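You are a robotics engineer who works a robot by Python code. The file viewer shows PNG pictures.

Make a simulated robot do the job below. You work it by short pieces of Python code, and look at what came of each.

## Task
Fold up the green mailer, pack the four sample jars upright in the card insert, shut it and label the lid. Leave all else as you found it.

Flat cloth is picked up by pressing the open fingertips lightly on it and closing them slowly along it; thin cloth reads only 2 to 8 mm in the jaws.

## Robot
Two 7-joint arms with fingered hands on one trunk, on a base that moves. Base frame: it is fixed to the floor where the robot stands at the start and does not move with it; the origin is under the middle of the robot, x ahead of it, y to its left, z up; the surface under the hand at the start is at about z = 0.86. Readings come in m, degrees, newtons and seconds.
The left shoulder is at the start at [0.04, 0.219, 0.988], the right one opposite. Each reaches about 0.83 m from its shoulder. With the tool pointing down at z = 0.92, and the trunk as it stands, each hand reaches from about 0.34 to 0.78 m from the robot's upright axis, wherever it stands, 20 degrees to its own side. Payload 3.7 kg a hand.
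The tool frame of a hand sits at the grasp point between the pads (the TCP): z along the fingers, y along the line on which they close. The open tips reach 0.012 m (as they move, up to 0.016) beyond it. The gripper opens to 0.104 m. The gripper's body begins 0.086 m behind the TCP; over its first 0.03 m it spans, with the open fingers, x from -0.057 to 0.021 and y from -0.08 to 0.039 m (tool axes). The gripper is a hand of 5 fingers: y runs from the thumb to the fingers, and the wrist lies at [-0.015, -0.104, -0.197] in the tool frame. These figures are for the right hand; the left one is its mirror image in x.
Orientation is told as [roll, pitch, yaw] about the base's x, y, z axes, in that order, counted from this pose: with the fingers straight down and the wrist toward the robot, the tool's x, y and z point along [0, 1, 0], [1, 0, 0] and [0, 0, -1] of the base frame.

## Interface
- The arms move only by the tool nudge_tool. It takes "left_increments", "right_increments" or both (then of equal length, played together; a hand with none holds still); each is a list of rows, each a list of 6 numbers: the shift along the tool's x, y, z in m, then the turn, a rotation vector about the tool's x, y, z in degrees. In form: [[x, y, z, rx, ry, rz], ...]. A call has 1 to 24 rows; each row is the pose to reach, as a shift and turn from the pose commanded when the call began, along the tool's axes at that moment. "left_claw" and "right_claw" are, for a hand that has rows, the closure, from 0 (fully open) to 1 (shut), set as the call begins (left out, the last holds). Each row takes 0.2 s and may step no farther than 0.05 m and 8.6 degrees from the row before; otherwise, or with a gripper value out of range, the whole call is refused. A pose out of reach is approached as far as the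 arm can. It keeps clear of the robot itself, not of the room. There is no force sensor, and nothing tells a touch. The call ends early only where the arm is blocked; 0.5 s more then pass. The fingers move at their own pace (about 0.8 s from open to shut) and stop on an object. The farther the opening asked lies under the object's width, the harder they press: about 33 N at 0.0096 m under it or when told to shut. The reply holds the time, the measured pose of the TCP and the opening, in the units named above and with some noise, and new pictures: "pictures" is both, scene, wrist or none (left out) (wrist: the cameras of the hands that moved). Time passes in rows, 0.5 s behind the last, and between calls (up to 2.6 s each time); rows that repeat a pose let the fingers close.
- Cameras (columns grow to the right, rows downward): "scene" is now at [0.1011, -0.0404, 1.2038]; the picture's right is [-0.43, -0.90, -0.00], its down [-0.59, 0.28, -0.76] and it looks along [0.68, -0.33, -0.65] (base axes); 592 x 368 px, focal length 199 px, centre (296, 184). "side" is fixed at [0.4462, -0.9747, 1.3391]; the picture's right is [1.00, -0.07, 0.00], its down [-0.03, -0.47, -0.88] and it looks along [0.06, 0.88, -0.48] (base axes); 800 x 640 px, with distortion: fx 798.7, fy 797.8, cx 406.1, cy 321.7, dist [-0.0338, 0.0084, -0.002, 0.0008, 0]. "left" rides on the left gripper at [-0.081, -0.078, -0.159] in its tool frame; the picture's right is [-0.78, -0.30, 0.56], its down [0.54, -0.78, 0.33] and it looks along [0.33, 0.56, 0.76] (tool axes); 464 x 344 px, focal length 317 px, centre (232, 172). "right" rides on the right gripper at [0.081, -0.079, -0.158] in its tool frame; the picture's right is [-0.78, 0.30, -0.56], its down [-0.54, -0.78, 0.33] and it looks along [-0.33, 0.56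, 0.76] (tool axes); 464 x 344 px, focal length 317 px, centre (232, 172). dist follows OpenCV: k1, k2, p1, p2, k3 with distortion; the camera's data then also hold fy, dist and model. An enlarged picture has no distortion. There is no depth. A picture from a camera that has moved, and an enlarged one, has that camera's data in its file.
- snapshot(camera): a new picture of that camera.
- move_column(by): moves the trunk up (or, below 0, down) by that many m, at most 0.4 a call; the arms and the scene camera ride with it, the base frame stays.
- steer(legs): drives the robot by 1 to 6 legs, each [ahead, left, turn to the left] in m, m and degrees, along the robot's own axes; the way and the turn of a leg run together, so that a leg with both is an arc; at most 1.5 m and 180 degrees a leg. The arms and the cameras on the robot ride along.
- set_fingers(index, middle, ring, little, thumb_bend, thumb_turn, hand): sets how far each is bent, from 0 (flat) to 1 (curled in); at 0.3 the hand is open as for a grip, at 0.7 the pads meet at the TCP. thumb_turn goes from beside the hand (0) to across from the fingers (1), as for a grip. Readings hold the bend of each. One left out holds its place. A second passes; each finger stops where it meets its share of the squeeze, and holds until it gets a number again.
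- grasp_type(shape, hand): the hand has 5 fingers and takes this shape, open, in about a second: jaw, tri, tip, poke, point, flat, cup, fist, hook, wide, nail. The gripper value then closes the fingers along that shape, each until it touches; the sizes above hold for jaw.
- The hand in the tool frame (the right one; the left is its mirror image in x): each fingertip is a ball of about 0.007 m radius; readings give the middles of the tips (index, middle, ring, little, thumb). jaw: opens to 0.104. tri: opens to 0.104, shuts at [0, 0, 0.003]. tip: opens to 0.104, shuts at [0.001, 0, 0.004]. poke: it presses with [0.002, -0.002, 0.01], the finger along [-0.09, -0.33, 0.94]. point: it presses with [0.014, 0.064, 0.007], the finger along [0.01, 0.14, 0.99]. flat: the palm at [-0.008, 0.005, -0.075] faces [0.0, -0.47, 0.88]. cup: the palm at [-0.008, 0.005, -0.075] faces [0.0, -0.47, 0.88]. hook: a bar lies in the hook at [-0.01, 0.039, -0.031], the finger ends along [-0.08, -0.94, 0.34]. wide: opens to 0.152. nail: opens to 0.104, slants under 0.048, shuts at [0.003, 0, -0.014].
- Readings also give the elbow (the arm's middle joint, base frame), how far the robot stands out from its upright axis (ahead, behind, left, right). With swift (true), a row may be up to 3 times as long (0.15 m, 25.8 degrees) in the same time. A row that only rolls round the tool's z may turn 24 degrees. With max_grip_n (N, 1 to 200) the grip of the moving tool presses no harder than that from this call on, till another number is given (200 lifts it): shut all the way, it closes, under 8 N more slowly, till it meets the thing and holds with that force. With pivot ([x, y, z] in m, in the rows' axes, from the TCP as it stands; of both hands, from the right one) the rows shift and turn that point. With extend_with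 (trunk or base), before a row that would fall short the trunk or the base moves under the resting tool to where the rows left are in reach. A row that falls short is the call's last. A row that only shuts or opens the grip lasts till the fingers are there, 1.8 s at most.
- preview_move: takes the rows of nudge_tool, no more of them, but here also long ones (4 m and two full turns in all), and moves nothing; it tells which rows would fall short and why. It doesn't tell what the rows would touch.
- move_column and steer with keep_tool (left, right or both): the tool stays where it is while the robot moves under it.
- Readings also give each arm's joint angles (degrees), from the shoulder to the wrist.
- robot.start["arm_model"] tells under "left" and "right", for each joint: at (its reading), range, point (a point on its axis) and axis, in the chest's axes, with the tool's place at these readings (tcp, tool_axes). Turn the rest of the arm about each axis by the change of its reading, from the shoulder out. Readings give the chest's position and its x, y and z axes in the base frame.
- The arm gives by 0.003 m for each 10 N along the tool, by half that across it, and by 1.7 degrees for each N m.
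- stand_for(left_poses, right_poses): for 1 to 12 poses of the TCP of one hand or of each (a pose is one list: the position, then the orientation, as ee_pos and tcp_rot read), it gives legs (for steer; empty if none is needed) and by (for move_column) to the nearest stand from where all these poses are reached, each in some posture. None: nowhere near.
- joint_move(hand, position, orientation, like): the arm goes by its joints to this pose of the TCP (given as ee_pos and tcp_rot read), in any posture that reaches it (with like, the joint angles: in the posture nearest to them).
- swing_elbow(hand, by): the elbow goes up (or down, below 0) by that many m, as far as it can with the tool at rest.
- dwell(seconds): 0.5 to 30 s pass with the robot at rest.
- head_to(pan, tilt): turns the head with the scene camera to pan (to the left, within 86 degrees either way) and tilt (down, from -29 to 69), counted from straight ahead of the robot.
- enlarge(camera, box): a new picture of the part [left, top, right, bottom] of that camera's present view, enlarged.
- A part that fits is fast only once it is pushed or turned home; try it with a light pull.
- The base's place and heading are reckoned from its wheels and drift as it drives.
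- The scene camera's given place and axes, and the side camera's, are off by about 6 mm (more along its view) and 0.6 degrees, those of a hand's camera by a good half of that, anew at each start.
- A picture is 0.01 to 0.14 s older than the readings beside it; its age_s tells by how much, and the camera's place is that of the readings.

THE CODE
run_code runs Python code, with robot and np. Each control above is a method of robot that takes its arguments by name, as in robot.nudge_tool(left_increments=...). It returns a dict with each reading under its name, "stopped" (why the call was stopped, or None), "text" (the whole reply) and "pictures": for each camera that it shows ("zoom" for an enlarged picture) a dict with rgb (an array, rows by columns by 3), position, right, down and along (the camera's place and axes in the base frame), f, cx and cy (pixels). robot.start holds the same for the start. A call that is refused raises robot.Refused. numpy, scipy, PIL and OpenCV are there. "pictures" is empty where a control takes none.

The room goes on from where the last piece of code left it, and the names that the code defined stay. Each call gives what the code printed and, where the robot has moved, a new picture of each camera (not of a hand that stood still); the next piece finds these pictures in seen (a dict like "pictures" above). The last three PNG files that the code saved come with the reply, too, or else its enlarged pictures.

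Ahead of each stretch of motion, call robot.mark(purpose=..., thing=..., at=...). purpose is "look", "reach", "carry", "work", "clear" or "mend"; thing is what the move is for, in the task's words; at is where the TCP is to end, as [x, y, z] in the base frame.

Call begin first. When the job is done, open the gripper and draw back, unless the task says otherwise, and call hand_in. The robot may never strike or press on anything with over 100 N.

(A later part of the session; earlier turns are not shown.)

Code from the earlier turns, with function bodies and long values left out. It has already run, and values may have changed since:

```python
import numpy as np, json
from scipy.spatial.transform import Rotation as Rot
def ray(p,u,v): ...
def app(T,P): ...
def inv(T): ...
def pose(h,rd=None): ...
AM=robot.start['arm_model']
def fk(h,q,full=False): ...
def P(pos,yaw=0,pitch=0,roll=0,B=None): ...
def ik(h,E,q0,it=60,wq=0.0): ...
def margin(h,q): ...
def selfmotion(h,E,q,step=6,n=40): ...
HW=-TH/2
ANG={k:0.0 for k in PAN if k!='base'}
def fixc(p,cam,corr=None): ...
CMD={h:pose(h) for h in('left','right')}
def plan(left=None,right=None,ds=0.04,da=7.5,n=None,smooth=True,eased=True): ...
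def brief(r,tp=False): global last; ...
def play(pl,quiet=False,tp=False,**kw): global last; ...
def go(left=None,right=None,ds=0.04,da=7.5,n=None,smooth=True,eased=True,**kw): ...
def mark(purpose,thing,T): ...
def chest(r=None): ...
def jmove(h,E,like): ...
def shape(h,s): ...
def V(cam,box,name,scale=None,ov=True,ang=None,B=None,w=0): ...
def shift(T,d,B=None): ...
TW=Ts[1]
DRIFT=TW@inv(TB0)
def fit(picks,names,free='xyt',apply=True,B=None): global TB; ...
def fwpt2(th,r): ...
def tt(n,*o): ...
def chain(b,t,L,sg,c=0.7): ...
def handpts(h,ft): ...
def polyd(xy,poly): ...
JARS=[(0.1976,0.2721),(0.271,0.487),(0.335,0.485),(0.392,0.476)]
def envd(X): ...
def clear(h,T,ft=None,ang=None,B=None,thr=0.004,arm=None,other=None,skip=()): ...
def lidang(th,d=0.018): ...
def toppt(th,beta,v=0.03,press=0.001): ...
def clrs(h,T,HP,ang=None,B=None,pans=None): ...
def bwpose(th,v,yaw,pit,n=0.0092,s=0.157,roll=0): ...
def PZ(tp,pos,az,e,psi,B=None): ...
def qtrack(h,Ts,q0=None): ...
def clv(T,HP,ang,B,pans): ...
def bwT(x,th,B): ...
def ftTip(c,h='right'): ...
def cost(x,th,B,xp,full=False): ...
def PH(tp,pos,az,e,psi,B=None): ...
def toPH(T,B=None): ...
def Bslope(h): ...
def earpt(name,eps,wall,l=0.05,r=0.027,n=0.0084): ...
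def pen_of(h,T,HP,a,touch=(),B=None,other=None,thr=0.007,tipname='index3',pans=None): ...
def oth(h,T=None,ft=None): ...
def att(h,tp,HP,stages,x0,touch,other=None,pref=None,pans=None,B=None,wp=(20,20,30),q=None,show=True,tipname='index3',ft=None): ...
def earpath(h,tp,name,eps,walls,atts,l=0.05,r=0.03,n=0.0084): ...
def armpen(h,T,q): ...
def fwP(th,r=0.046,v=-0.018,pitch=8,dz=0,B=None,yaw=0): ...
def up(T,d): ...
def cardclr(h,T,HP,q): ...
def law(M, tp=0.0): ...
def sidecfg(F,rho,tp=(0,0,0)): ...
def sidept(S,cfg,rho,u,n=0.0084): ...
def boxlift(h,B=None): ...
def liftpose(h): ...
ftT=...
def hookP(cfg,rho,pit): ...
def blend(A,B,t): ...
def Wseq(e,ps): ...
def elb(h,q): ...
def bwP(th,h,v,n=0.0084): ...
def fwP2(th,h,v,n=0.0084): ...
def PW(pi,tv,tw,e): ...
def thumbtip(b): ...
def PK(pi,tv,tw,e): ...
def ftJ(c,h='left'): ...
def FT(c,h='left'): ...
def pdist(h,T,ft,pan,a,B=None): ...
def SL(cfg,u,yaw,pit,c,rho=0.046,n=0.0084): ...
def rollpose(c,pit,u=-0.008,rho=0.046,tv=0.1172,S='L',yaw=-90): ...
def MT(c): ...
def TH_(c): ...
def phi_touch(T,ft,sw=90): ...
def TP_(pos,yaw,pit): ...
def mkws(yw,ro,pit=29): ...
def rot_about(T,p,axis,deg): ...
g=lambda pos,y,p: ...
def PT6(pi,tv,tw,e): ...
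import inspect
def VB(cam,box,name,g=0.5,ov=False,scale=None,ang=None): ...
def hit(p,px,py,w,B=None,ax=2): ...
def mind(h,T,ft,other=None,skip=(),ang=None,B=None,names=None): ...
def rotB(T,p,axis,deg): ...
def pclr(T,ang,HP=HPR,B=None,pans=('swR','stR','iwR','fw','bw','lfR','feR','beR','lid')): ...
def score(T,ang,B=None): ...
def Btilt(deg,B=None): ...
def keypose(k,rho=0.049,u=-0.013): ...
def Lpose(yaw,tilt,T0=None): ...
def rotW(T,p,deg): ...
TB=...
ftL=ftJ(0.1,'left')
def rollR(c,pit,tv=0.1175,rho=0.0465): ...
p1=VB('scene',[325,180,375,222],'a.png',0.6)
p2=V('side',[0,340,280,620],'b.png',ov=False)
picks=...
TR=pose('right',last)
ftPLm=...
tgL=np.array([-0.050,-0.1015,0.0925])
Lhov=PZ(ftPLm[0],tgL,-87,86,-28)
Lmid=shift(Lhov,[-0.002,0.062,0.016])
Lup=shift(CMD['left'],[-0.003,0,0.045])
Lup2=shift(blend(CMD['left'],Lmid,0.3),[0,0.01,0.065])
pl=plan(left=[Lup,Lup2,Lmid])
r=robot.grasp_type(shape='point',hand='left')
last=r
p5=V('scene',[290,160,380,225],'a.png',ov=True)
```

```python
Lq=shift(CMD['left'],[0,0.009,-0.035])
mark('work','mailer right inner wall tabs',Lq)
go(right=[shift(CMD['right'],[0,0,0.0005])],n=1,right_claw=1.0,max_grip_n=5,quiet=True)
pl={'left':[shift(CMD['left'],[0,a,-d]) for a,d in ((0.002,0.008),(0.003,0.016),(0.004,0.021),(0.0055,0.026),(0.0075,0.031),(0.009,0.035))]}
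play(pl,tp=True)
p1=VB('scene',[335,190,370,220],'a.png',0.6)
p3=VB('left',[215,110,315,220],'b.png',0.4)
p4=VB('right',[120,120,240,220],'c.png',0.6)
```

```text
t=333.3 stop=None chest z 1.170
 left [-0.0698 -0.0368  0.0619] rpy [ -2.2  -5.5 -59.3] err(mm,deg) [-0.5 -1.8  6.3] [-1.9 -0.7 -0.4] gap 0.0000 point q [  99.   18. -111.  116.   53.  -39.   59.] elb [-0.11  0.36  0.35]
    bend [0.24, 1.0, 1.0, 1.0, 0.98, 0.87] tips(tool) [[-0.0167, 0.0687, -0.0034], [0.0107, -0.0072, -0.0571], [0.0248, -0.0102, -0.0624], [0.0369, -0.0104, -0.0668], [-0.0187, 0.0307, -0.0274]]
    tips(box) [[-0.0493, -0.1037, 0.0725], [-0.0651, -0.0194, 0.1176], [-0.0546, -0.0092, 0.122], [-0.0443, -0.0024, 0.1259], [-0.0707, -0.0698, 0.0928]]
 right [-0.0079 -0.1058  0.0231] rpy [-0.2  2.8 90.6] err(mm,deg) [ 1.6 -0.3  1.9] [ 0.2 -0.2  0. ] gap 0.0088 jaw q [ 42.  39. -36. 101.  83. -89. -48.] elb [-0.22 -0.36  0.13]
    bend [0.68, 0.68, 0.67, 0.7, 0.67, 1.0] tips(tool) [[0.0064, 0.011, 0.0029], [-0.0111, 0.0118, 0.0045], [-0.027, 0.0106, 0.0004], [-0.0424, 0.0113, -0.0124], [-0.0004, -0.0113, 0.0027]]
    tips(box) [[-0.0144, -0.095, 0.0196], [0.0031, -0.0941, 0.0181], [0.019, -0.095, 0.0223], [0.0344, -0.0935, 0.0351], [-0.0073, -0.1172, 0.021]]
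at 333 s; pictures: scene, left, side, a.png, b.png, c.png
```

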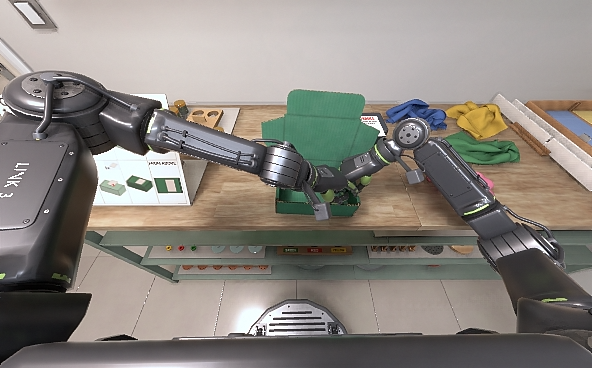

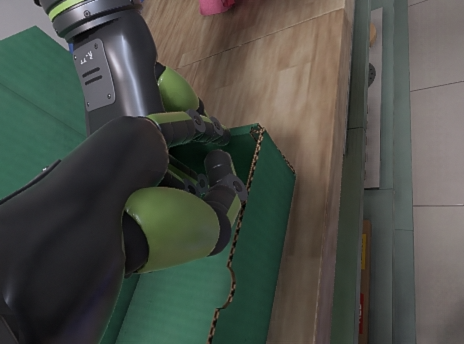

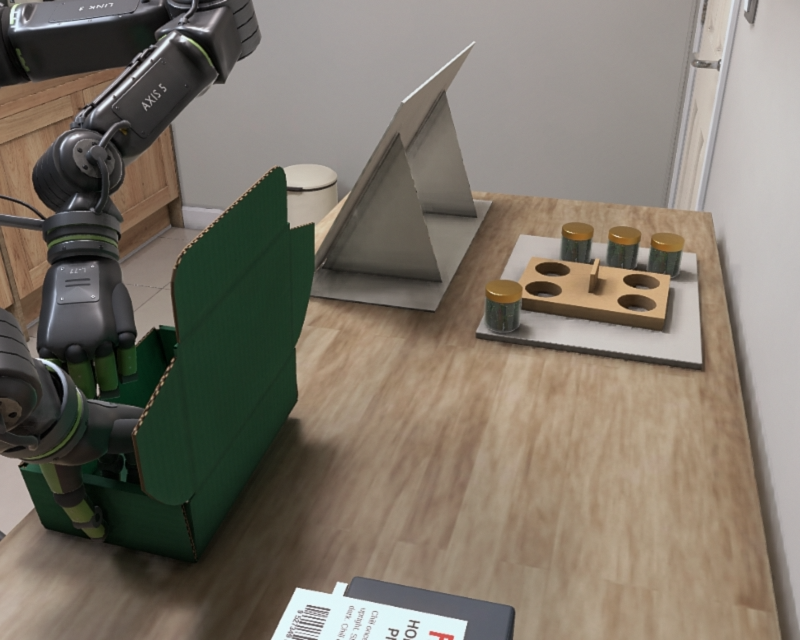

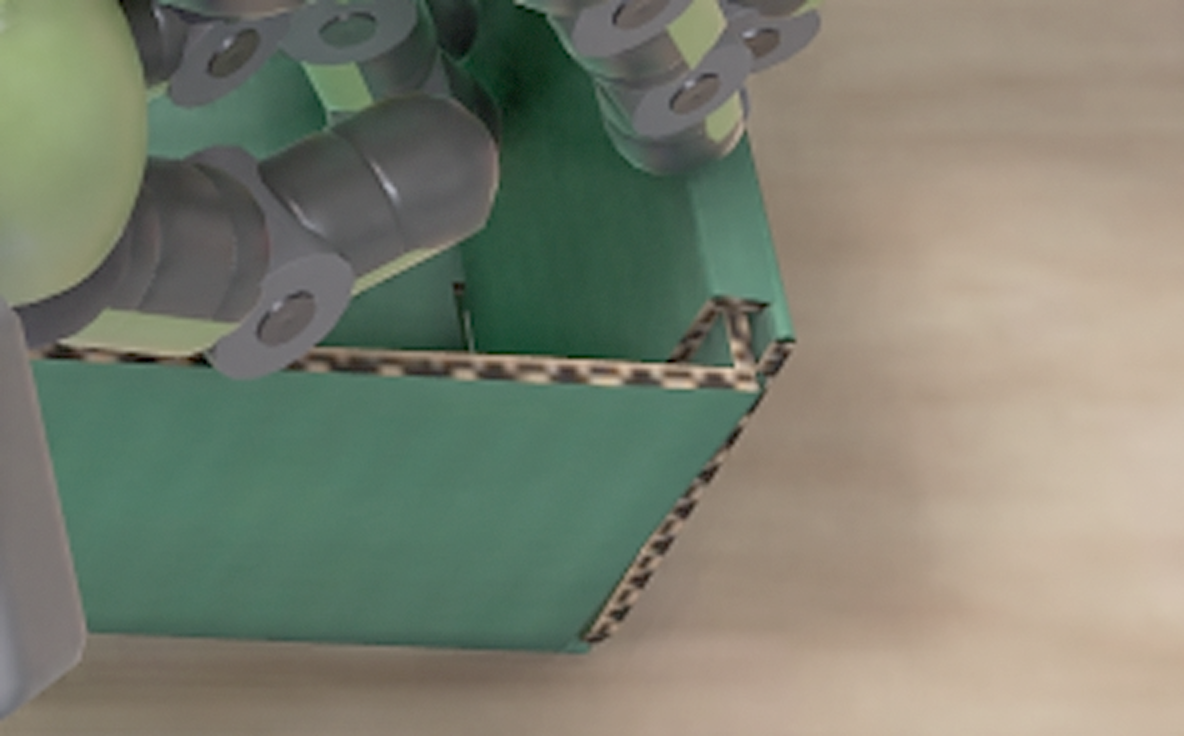

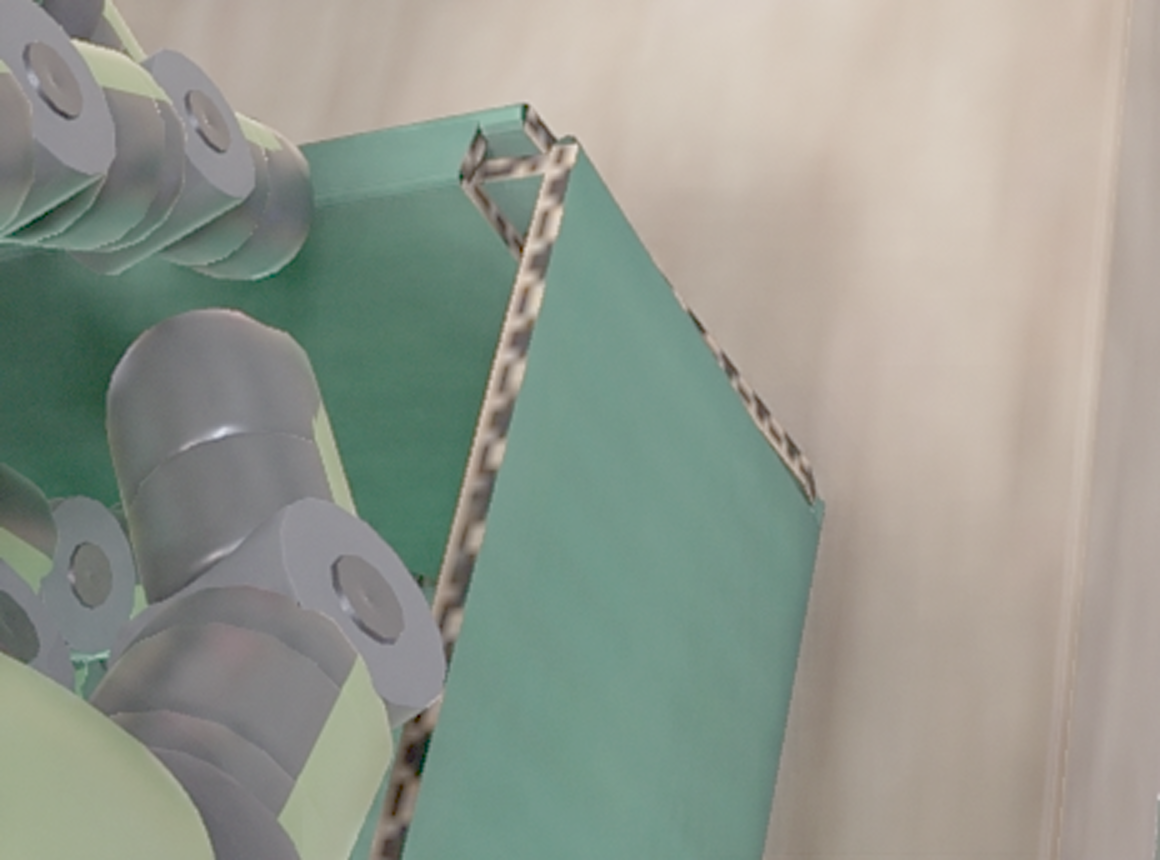

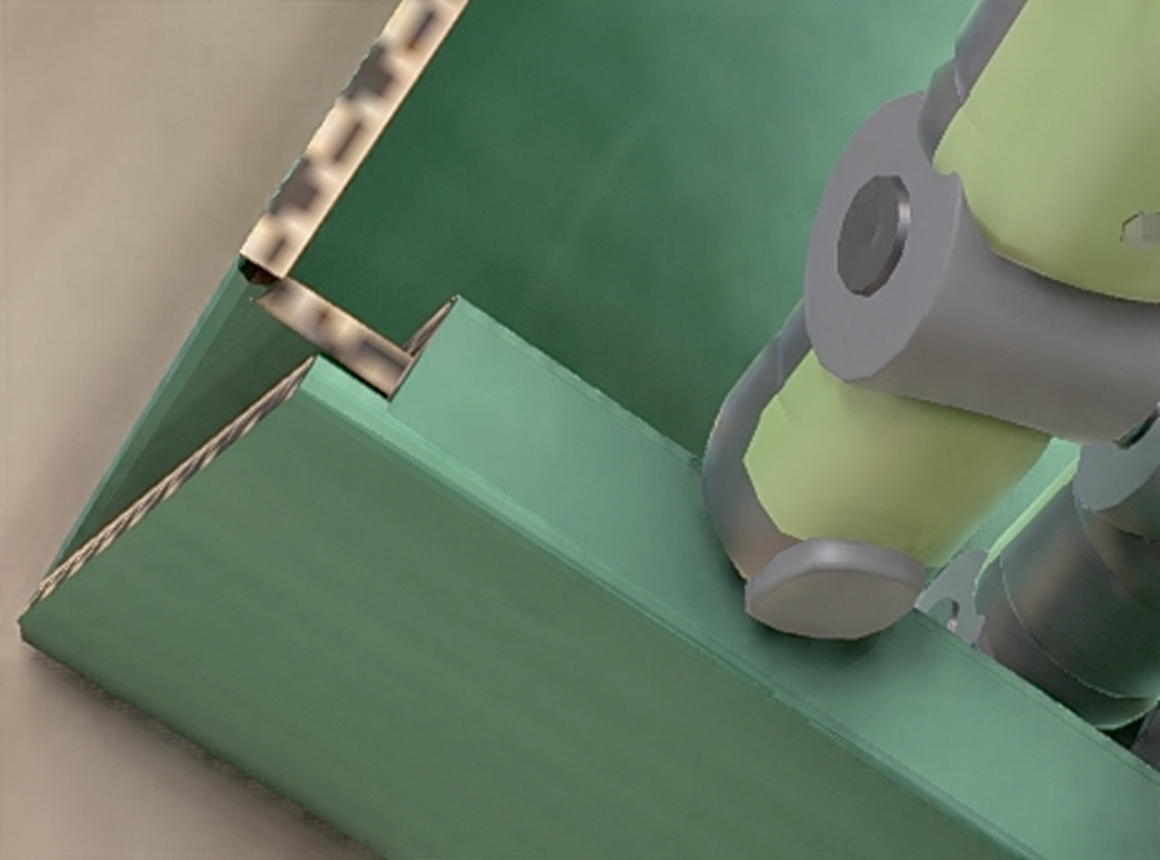

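```python
Lr2=shift(CMD['left'],[0,0.0055,-0.0035])
mark('work','mailer right inner wall tabs',Lr2)
go(left=[Lr2],n=3,tp=True)
p1=VB('scene',[335,190,370,220],'a.png',0.6)
p4=VB('right',[120,120,240,220],'c.png',0.6)
```

```text
t=334.4 stop=None chest z 1.169
 left [-0.0712 -0.0331  0.0623] rpy [ -2.2  -6.3 -59.4] err(mm,deg) [-1.9 -3.6 10.2] [-2.5 -1.1 -0.5] gap 0.0000 point q [  99.   20. -111.  117.   52.  -38.   60.] elb [-0.11  0.36  0.35]
    bend [0.25, 1.0, 1.0, 1.0, 0.98, 0.87] tips(tool) [[-0.0154, 0.067, -0.0022], [0.0107, -0.0072, -0.0571], [0.0248, -0.0102, -0.0624], [0.0369, -0.0104, -0.0668], [-0.0187, 0.0307, -0.0274]]
    tips(box) [[-0.0506, -0.0979, 0.0724], [-0.0669, -0.015, 0.1178], [-0.0564, -0.0047, 0.1222], [-0.0462, 0.0021, 0.1261], [-0.0724, -0.0657, 0.0936]]
 right [-0.0086 -0.1045  0.0232] rpy [-0.1  2.6 90.7] err(mm,deg) [0.8 1.  2. ] [ 0.4 -0.1  0.1] gap 0.0088 jaw q [ 42.  39. -36. 101.  83. -89. -48.] elb [-0.22 -0.36  0.12]
    bend [0.68, 0.67, 0.67, 0.7, 0.67, 1.0] tips(tool) [[0.0064, 0.011, 0.0029], [-0.0111, 0.0118, 0.0045], [-0.027, 0.0106, 0.0004], [-0.0424, 0.0113, -0.0124], [0.0002, -0.01, 0.0031]]
    tips(box) [[-0.0152, -0.0937, 0.0198], [0.0023, -0.0928, 0.0182], [0.0182, -0.0936, 0.0224], [0.0336, -0.0921, 0.0351], [-0.0087, -0.1146, 0.0206]]
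at 335 s; pictures: scene, left, side, a.png, c.png
```

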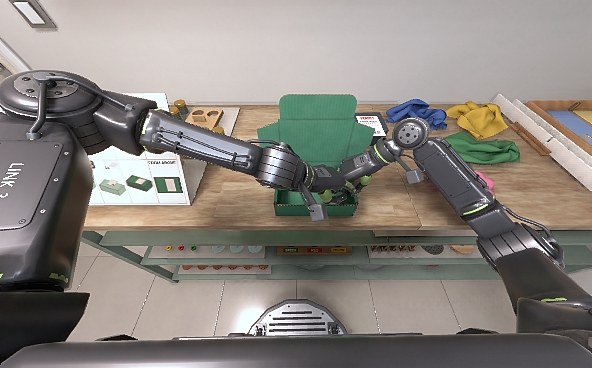

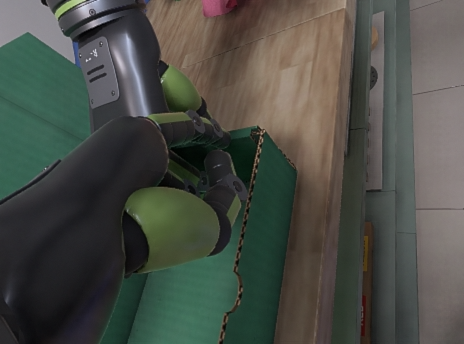

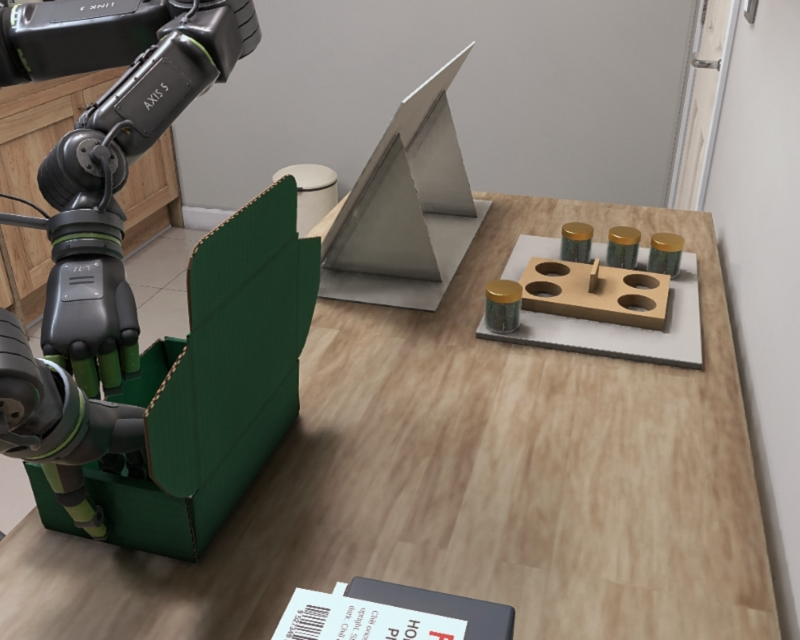

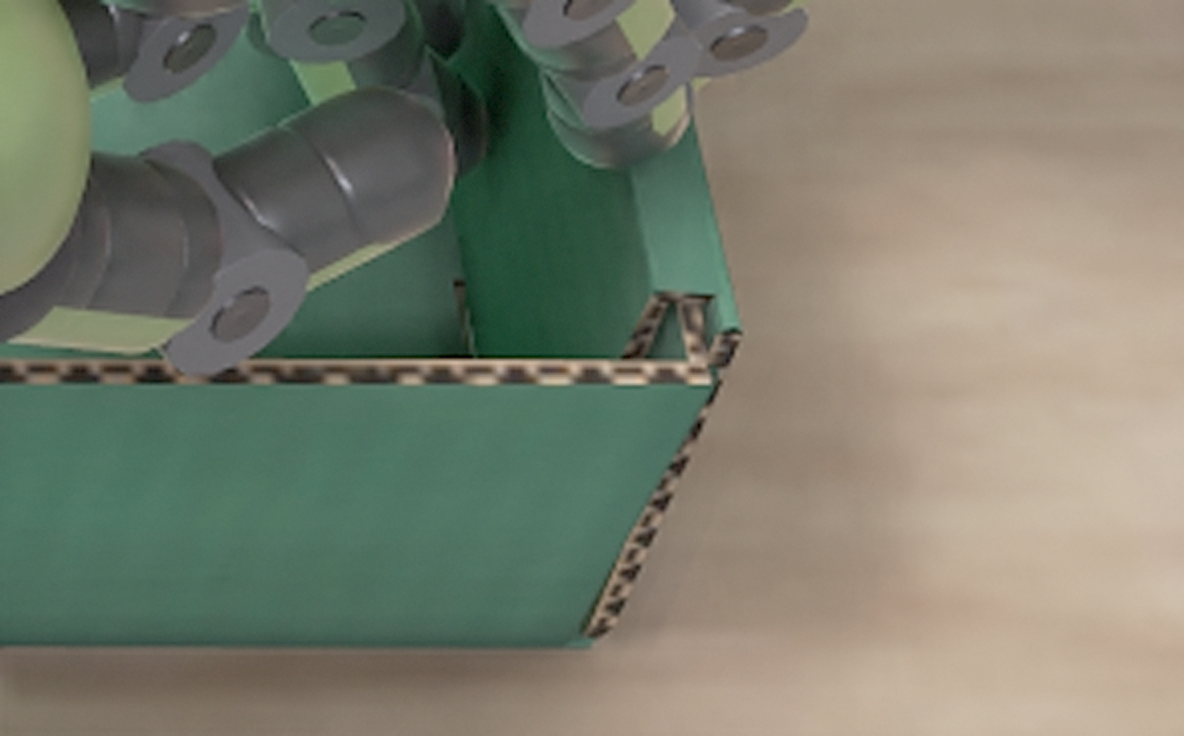

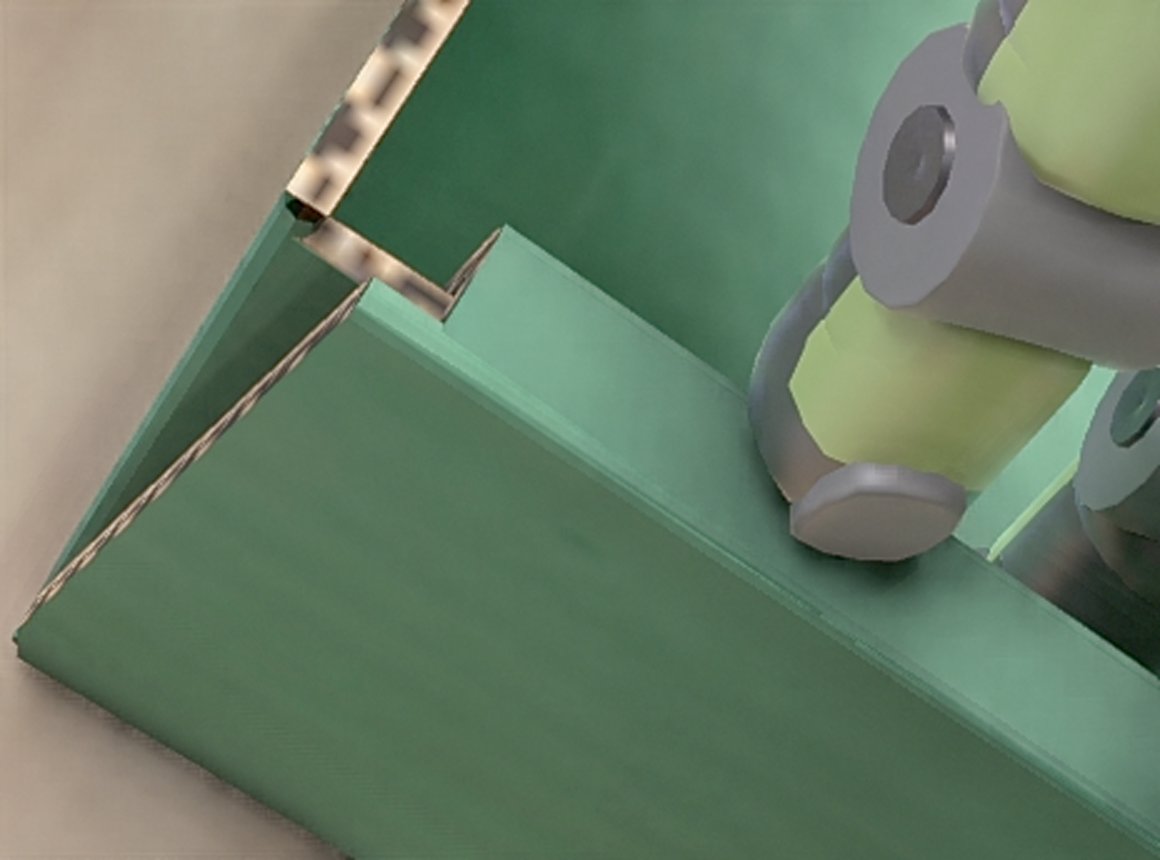

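```python
Lr3=shift(CMD['left'],[0,0.004,0.05])
mark('clear','mailer right wall',Lr3)
pl={'left':[shift(CMD['left'],[0,a,b]) for a,b in ((0,0.0),(-0.004,0.008),(-0.008,0.018),(-0.006,0.032),(0.004,0.05))],'right':[shift(CMD['right'],[0,0,d]) for d in (0.001,0.002,0.004,0.007,0.01)]}
play(pl,tp=True,right_claw=0.6,max_grip_n=200)
p1=VB('scene',[335,190,370,220],'a.png',0.6)
p3=VB('left',[215,130,315,240],'b.png',0.4)
```

```text
t=336.6 stop=None chest z 1.168
 left [-0.0711 -0.0264  0.1022] rpy [ -1.8  -3.4 -58.9] err(mm,deg) [-1.9 -0.9  0.1] [ 0.2 -0.   0.1] gap 0.0960 point q [ 107.   20. -110.  118.   65.  -40.   55.] elb [-0.12  0.36  0.39]
    bend [0.29, 1.0, 1.0, 1.0, 0.98, 0.87] tips(tool) [[-0.0137, 0.0637, 0.0], [0.0107, -0.0072, -0.0571], [0.0248, -0.0102, -0.0624], [0.0369, -0.0104, -0.0668], [-0.0187, 0.0307, -0.0274]]
    tips(box) [[-0.05, -0.0879, 0.1064], [-0.0659, -0.0109, 0.1584], [-0.0554, -0.0007, 0.1631], [-0.0451, 0.006, 0.1671], [-0.0714, -0.0604, 0.1319]]
 right [-0.0098 -0.1053  0.033 ] rpy [ 0.   2.6 90.8] err(mm,deg) [-0.4  0.1  1.8] [0.4 0.  0.2] gap 0.0418 jaw q [ 42.  40. -36. 102.  83. -90. -46.] elb [-0.22 -0.36  0.13]
    bend [0.54, 0.54, 0.54, 0.54, 0.53, 1.0] tips(tool) [[0.0059, 0.0287, 0.0039], [-0.0119, 0.0282, 0.0042], [-0.0271, 0.0278, 0.0006], [-0.042, 0.0304, -0.0125], [-0.0005, -0.0285, 0.0032]]
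    tips(box) [[-0.0161, -0.0769, 0.0278], [0.0017, -0.0772, 0.0275], [0.0169, -0.0772, 0.0311], [0.0317, -0.0738, 0.0441], [-0.0089, -0.1339, 0.0311]]
at 337 s; pictures: scene, right, left, side, a.png, b.png
```

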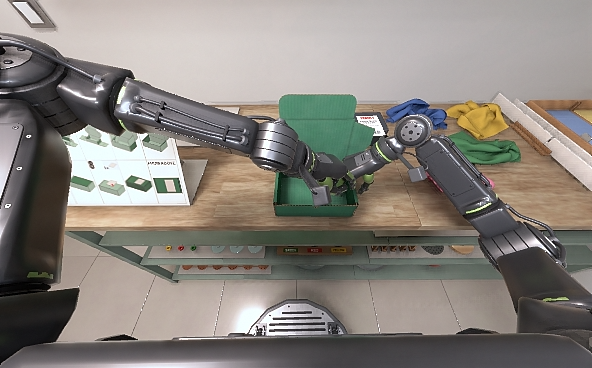

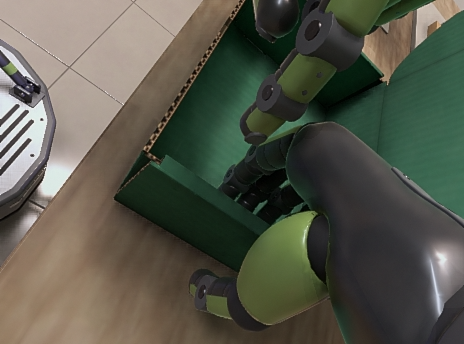

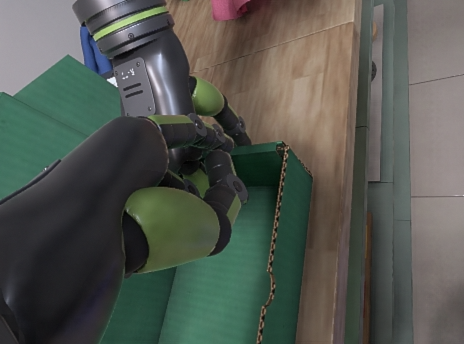

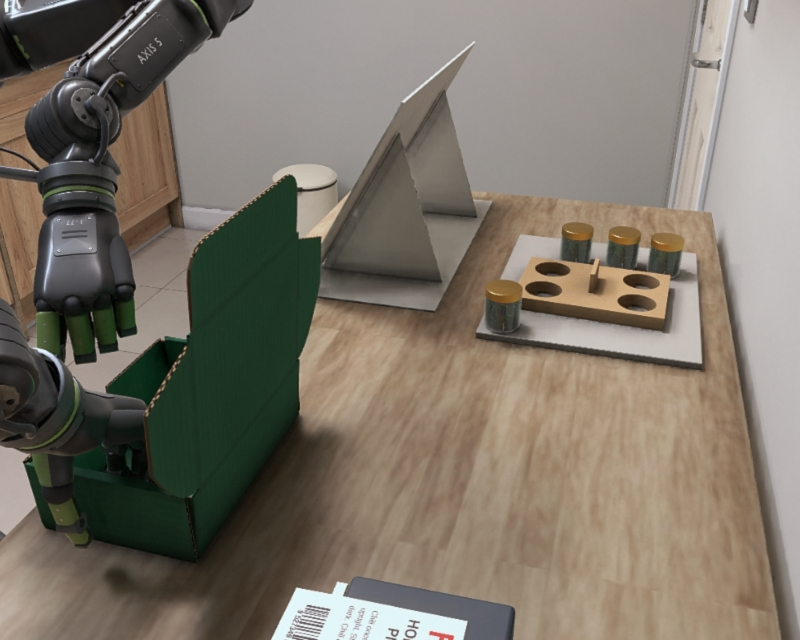

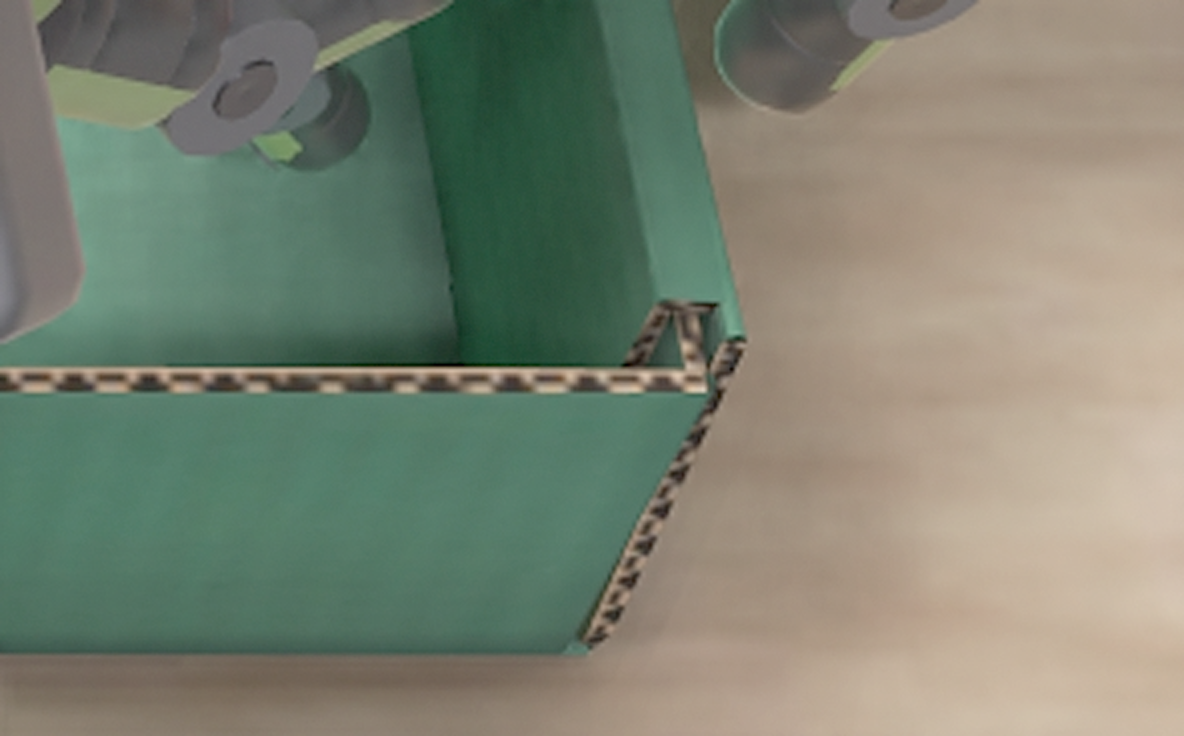

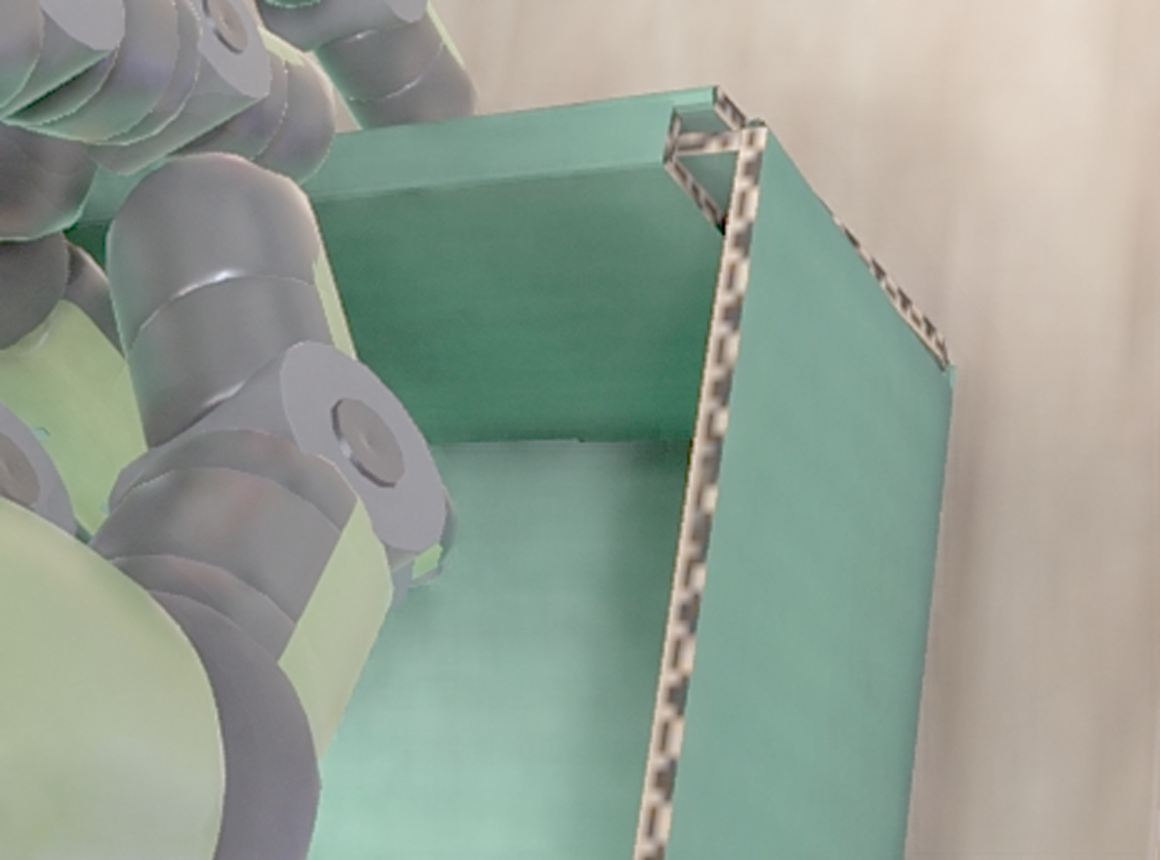

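```python
ANG.update(stR=83,iwR=97,fw=84.3,bw=85)
print(last['text'][:2500])
print({k:v for k,v in robot.start.items() if k not in('pictures','text','arm_model')})
print(np.round(AM['left']['point'],3),AM['left']['range'])
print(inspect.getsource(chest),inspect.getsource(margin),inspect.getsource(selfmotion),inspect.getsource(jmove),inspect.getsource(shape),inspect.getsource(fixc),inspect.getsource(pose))
print(ftT, JARS, DRIFT)
```

```text
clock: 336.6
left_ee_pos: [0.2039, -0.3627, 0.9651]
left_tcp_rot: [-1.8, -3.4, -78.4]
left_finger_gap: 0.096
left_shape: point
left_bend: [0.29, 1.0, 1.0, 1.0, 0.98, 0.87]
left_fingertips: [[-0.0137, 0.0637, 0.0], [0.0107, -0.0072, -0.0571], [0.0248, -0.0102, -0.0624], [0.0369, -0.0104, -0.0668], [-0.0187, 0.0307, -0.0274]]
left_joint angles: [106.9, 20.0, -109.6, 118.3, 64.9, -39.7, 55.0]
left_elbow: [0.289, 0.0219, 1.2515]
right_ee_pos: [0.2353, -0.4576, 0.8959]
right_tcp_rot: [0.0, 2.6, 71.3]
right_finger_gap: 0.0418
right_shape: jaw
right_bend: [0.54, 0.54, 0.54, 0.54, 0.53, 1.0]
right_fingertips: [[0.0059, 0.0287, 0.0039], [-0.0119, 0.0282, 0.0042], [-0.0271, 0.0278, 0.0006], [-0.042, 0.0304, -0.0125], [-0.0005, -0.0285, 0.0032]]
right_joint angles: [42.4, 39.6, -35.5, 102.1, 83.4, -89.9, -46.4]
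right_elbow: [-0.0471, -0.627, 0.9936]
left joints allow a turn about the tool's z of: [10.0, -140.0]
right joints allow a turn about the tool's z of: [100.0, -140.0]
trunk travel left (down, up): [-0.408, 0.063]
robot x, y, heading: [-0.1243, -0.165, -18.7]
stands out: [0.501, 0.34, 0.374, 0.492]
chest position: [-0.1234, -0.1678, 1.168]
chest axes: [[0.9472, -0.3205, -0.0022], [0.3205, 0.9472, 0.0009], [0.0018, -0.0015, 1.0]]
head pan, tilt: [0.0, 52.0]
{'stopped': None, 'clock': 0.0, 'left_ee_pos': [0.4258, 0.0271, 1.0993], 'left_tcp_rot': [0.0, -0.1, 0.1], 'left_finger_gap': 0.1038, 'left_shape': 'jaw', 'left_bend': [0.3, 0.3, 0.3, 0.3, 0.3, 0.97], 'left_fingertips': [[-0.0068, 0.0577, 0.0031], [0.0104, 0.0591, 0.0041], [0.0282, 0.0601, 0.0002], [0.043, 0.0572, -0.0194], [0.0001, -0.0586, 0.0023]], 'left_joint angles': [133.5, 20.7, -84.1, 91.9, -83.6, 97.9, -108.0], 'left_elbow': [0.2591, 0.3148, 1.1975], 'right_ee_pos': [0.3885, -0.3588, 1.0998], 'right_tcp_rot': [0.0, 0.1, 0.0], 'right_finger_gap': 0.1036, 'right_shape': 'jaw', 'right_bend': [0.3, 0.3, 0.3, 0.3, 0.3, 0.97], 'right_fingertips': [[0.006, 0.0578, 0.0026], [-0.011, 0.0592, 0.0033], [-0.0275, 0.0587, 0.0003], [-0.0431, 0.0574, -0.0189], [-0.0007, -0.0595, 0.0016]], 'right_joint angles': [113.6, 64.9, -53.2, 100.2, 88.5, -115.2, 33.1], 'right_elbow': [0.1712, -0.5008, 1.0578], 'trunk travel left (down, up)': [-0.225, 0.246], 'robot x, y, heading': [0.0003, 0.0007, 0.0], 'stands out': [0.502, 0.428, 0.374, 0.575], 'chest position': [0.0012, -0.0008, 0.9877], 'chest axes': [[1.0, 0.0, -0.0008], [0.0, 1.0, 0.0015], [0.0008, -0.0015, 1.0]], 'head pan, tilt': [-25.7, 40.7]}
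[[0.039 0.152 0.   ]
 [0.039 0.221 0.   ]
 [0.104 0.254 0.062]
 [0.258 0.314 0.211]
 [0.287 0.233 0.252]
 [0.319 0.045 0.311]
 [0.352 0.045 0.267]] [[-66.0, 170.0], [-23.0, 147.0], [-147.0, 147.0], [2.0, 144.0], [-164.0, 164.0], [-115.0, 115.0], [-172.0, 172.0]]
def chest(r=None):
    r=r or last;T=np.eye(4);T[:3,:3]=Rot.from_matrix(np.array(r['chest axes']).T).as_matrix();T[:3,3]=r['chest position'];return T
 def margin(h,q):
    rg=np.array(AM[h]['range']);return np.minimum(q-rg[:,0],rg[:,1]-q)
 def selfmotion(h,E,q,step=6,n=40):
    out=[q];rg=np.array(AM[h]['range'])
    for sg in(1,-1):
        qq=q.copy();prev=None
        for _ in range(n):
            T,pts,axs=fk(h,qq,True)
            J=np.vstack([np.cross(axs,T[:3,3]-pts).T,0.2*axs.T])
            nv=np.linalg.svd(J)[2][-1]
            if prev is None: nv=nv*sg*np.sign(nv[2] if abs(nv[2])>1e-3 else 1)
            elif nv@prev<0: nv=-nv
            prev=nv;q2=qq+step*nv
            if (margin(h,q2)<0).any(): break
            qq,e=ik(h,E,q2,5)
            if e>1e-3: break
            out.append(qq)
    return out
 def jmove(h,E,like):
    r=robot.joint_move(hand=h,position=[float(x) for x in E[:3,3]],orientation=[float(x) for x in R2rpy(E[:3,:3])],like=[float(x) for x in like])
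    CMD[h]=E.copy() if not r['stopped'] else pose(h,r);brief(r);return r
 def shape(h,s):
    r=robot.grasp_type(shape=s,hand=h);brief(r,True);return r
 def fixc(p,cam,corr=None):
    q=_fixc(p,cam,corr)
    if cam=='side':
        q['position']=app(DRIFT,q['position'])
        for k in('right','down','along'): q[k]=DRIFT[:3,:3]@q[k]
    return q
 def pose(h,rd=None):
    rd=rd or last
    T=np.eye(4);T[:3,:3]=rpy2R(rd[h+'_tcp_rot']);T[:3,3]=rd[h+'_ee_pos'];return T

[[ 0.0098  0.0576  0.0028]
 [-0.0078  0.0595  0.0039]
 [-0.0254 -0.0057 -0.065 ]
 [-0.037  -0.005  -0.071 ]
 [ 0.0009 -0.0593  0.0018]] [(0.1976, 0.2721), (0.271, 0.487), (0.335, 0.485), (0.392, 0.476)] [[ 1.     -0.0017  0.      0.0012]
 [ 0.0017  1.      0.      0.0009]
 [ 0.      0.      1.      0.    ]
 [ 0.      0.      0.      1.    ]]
at 337 s; pictures: none, as the robot has not moved
```

```python
pa=V('scene',[170,215,430,360],'a.png',ov=False)
pb=V('right',[0,0,200,260],'b.png',ov=False)
print(np.round(app(inv(TW),pa['position']),3),np.round(app(inv(TW),pb['position']),3))
```

```text
[-0.4   -0.009  0.503] [-0.147 -0.237  0.198]
at 337 s; pictures: a.png, b.png
```

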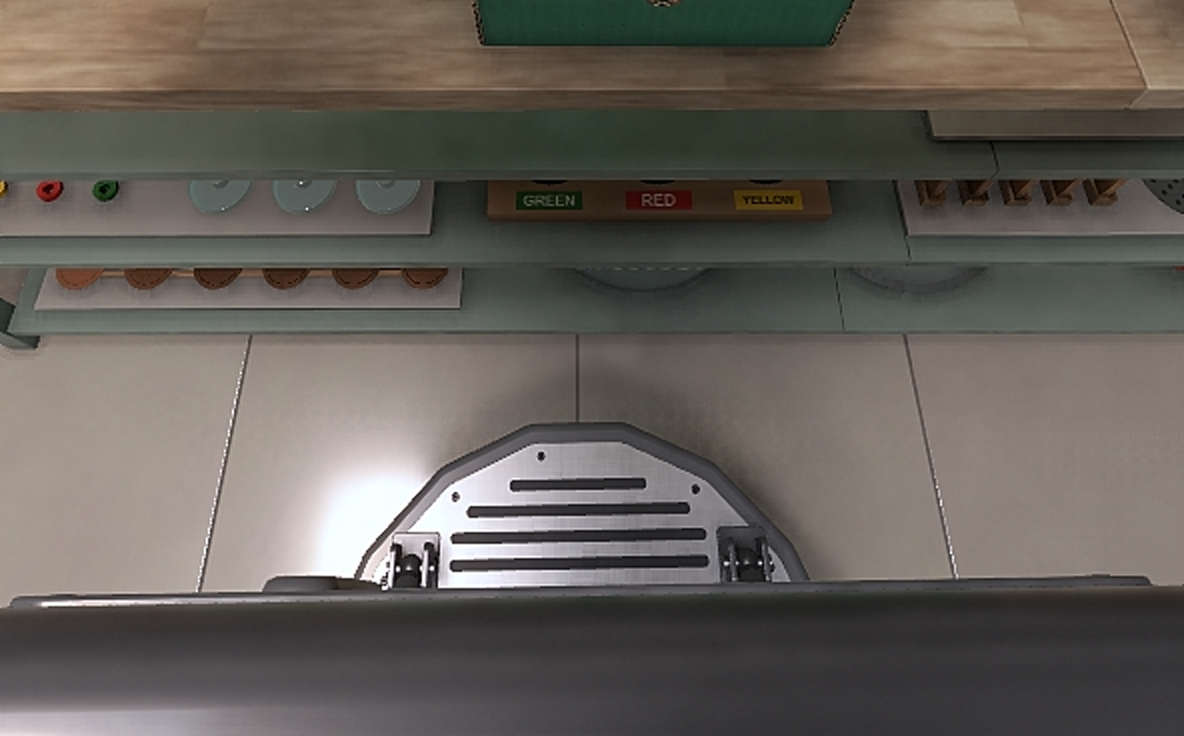

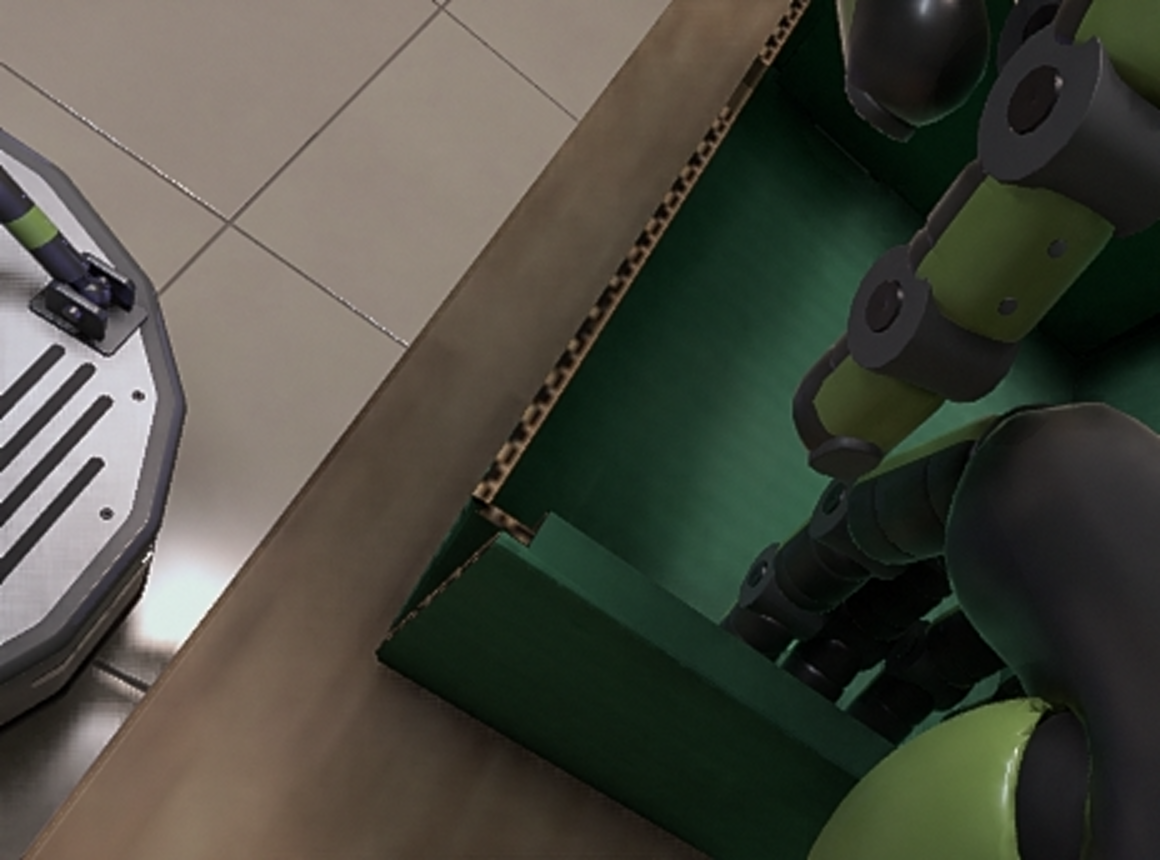

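```python
def tri2(obs):
    A=np.zeros((3,3));b=np.zeros(3)
    for p,x,y in obs:
        o,d=ray(p,x/p['scale'],y/p['scale']);M=np.eye(3)-np.outer(d,d);A+=M;b+=M@o
    X=np.linalg.solve(A,b);return app(inv(TW),X),[round(float(1000*np.linalg.norm((np.eye(3)-np.outer(d,d))@(X-o))),1) for o,d in (ray(p,x/p['scale'],y/p['scale']) for p,x,y in obs)]
s1=tri2([(pa,541,456),(pb,106,514)]);s2=tri2([(pa,455,497),(pb,137,396)]);print(s1,s2)
wb=s1[0][2]
ax=np.array([-0.497,-0.006])
for p,pts in ((pa,[(530,424),(625,423),(438,471),(715,465),(365,555),(795,548)]),(pb,[(187,410),(150,280),(60,160),(160,520)])):
    for x,y in pts:
        h=hit(p,x,y,wb-0.005,TW);d=h[:2]-ax;print(np.round(h,3),'r %.3f ang %.0f'%(np.linalg.norm(d),np.degrees(np.arctan2(d[1],d[0]))))
print('leg foot',hit(pa,38,347,-0.8629,TW),hit(pa,0,345,-0.8629,TW))
for w in (-0.8,-0.75,-0.7,-0.65,-0.6): print(w,hit(pa,600,333,w,TW))
```

```text
(array([-0.2744,  0.0327, -0.6208]), [0.9, 0.9]) (array([-0.3096,  0.1218, -0.6221]), [0.9, 0.9])
[-0.245  0.045 -0.626] r 0.257 ang 11
[-0.245 -0.059 -0.626] r 0.257 ang -12
[-0.287  0.141 -0.626] r 0.257 ang 35
[-0.285 -0.152 -0.626] r 0.257 ang -35
[-0.358  0.209 -0.626] r 0.256 ang 57
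[-0.358 -0.225 -0.626] r 0.260 ang -58
[-0.278  0.135 -0.626] r 0.260 ang 33
[-0.356  0.212 -0.626] r 0.259 ang 57
[-0.455  0.256 -0.626] r 0.266 ang 81
[-0.245  0.051 -0.626] r 0.258 ang 13
leg foot [-0.1092  0.7379 -0.8629] [-0.1059  0.7917 -0.8629]
-0.8 [-0.1166 -0.0384 -0.8   ]
-0.75 [-0.1275 -0.0372 -0.75  ]
-0.7 [-0.1383 -0.0361 -0.7   ]
-0.65 [-0.1492 -0.035  -0.65  ]
-0.6 [-0.16   -0.0339 -0.6   ]
at 337 s; pictures: none, as the robot has not moved
```

```python
def stand(u,v,psi,z):
    T=np.eye(4);T[:3,:3]=Rot.from_euler('z',psi,degrees=True).as_matrix();T[:3,3]=[u,v,z-0.8629];return TW@T
def armpts(h,q,C):
    pts=app(C,fk(h,q,True)[1]);t=np.linspace(0,1,15)[:,None]
    X=np.vstack([pts[1]+(pts[3]-pts[1])*t,pts[3]+(pts[5]-pts[3])*t,pts[5]+(pts[6]-pts[5])*t]);R_=np.r_[np.full(15,0.06),np.linspace(0.06,0.045,15),np.full(15,0.047)]
    return X,R_,pts
def armcard(h,q,C):
    X,R_,pts=armpts(h,q,C);return (envd(X)['card']-R_).min()
def PW(pos,yaw,pitch=0,roll=0): return P(pos,yaw,pitch,roll,B=TW)
q0=np.array(last['left_joint angles'])
def evalpose(T,C,q0=q0):
    q,e=ik('left',inv(C)@T,q0)
    if e>1e-3: return None
    qs=selfmotion('left',inv(C)@T,q,12,8)
    b=max(qs,key=lambda q:min(armcard('left',q,C)*400,margin('left',q).min(),25))
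    return b,armcard('left',b,C),margin('left',b).min()
for psi in (-35,-50,-65):
  for v0 in (0.10,0.18,0.26):
    C=stand(-0.445,v0,psi,1.225);row=[]
    for nm,T in (('ins',PW([0.300,0.375,0.04],-4.5)),('j4',PW([0.392,0.476,0.046],15,10)),('j4b',PW([0.392,0.476,0.046],15,20)),('j2',PW([0.271,0.487,0.046],15,10)),('put',P([0.003,0,0.04],-90)),('br',P([0.035,-0.058,0.04],-45,10)),('bl',P([0.035,0.058,0.04],30,10))):
        r_=evalpose(T,C);row.append(nm+(' --' if r_ is None else ' c%+.0f m%.0f J4=%.0f'%(r_[1]*1000,r_[2],r_[0][3])))
    print(psi,v0,' | '.join(row))
```

```text
-35 0.1 ins c-15 m8 J4=72 | j4 c-12 m3 J4=35 | j4b c-23 m0 J4=48 | j2 c-48 m51 J4=81 | put c+65 m19 J4=117 | br c+71 m26 J4=116 | bl c+144 m8 J4=112
-35 0.18 ins c-0 m1 J4=77 | j4 c-3 m8 J4=49 | j4b c-16 m4 J4=59 | j2 c-45 m55 J4=89 | put c+64 m22 J4=104 | br c+70 m28 J4=101 | bl c+144 m15 J4=94
-35 0.26 ins c+5 m9 J4=78 | j4 c+7 m6 J4=54 | j4b c-10 m6 J4=63 | j2 c-41 m7 J4=94 | put c+65 m24 J4=87 | br c+75 m27 J4=81 | bl c+135 m14 J4=72
-50 0.1 ins c+5 m42 J4=77 | j4 c-6 m43 J4=45 | j4b c-53 m1 J4=55 | j2 c-35 m33 J4=83 | put c+35 m16 J4=128 | br c+62 m16 J4=128 | bl c+127 m1 J4=123
-50 0.18 ins c+3 m46 J4=85 | j4 c-4 m55 J4=59 | j4b c-15 m53 J4=67 | j2 c-29 m36 J4=94 | put c+54 m20 J4=117 | br c+80 m25 J4=114 | bl c+128 m6 J4=107
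-50 0.26 ins c-6 m54 J4=88 | j4 c+2 m0 J4=67 | j4b c-17 m0 J4=74 | j2 c-26 m41 J4=101 | put c+55 m23 J4=102 | br c+73 m28 J4=97 | bl c+138 m14 J4=88
-65 0.1 ins c+14 m27 J4=76 | j4 c+3 m8 J4=41 | j4b c-23 m12 J4=52 | j2 c-31 m17 J4=79 | put c+37 m6 J4=138 | br c+17 m6 J4=138 | bl --
-65 0.18 ins c+28 m30 J4=87 | j4 c+27 m32 J4=60 | j4b c-7 m22 J4=67 | j2 c-23 m20 J4=92 | put c+45 m14 J4=128 | br c+46 m18 J4=126 | bl --
-65 0.26 ins c+29 m34 J4=93 | j4 c+32 m41 J4=70 | j4b c+7 m35 J4=77 | j2 c-16 m25 J4=102 | put c+53 m19 J4=115 | br c+63 m32 J4=110 | bl c+122 m5 J4=103
at 337 s; pictures: none, as the robot has not moved
```

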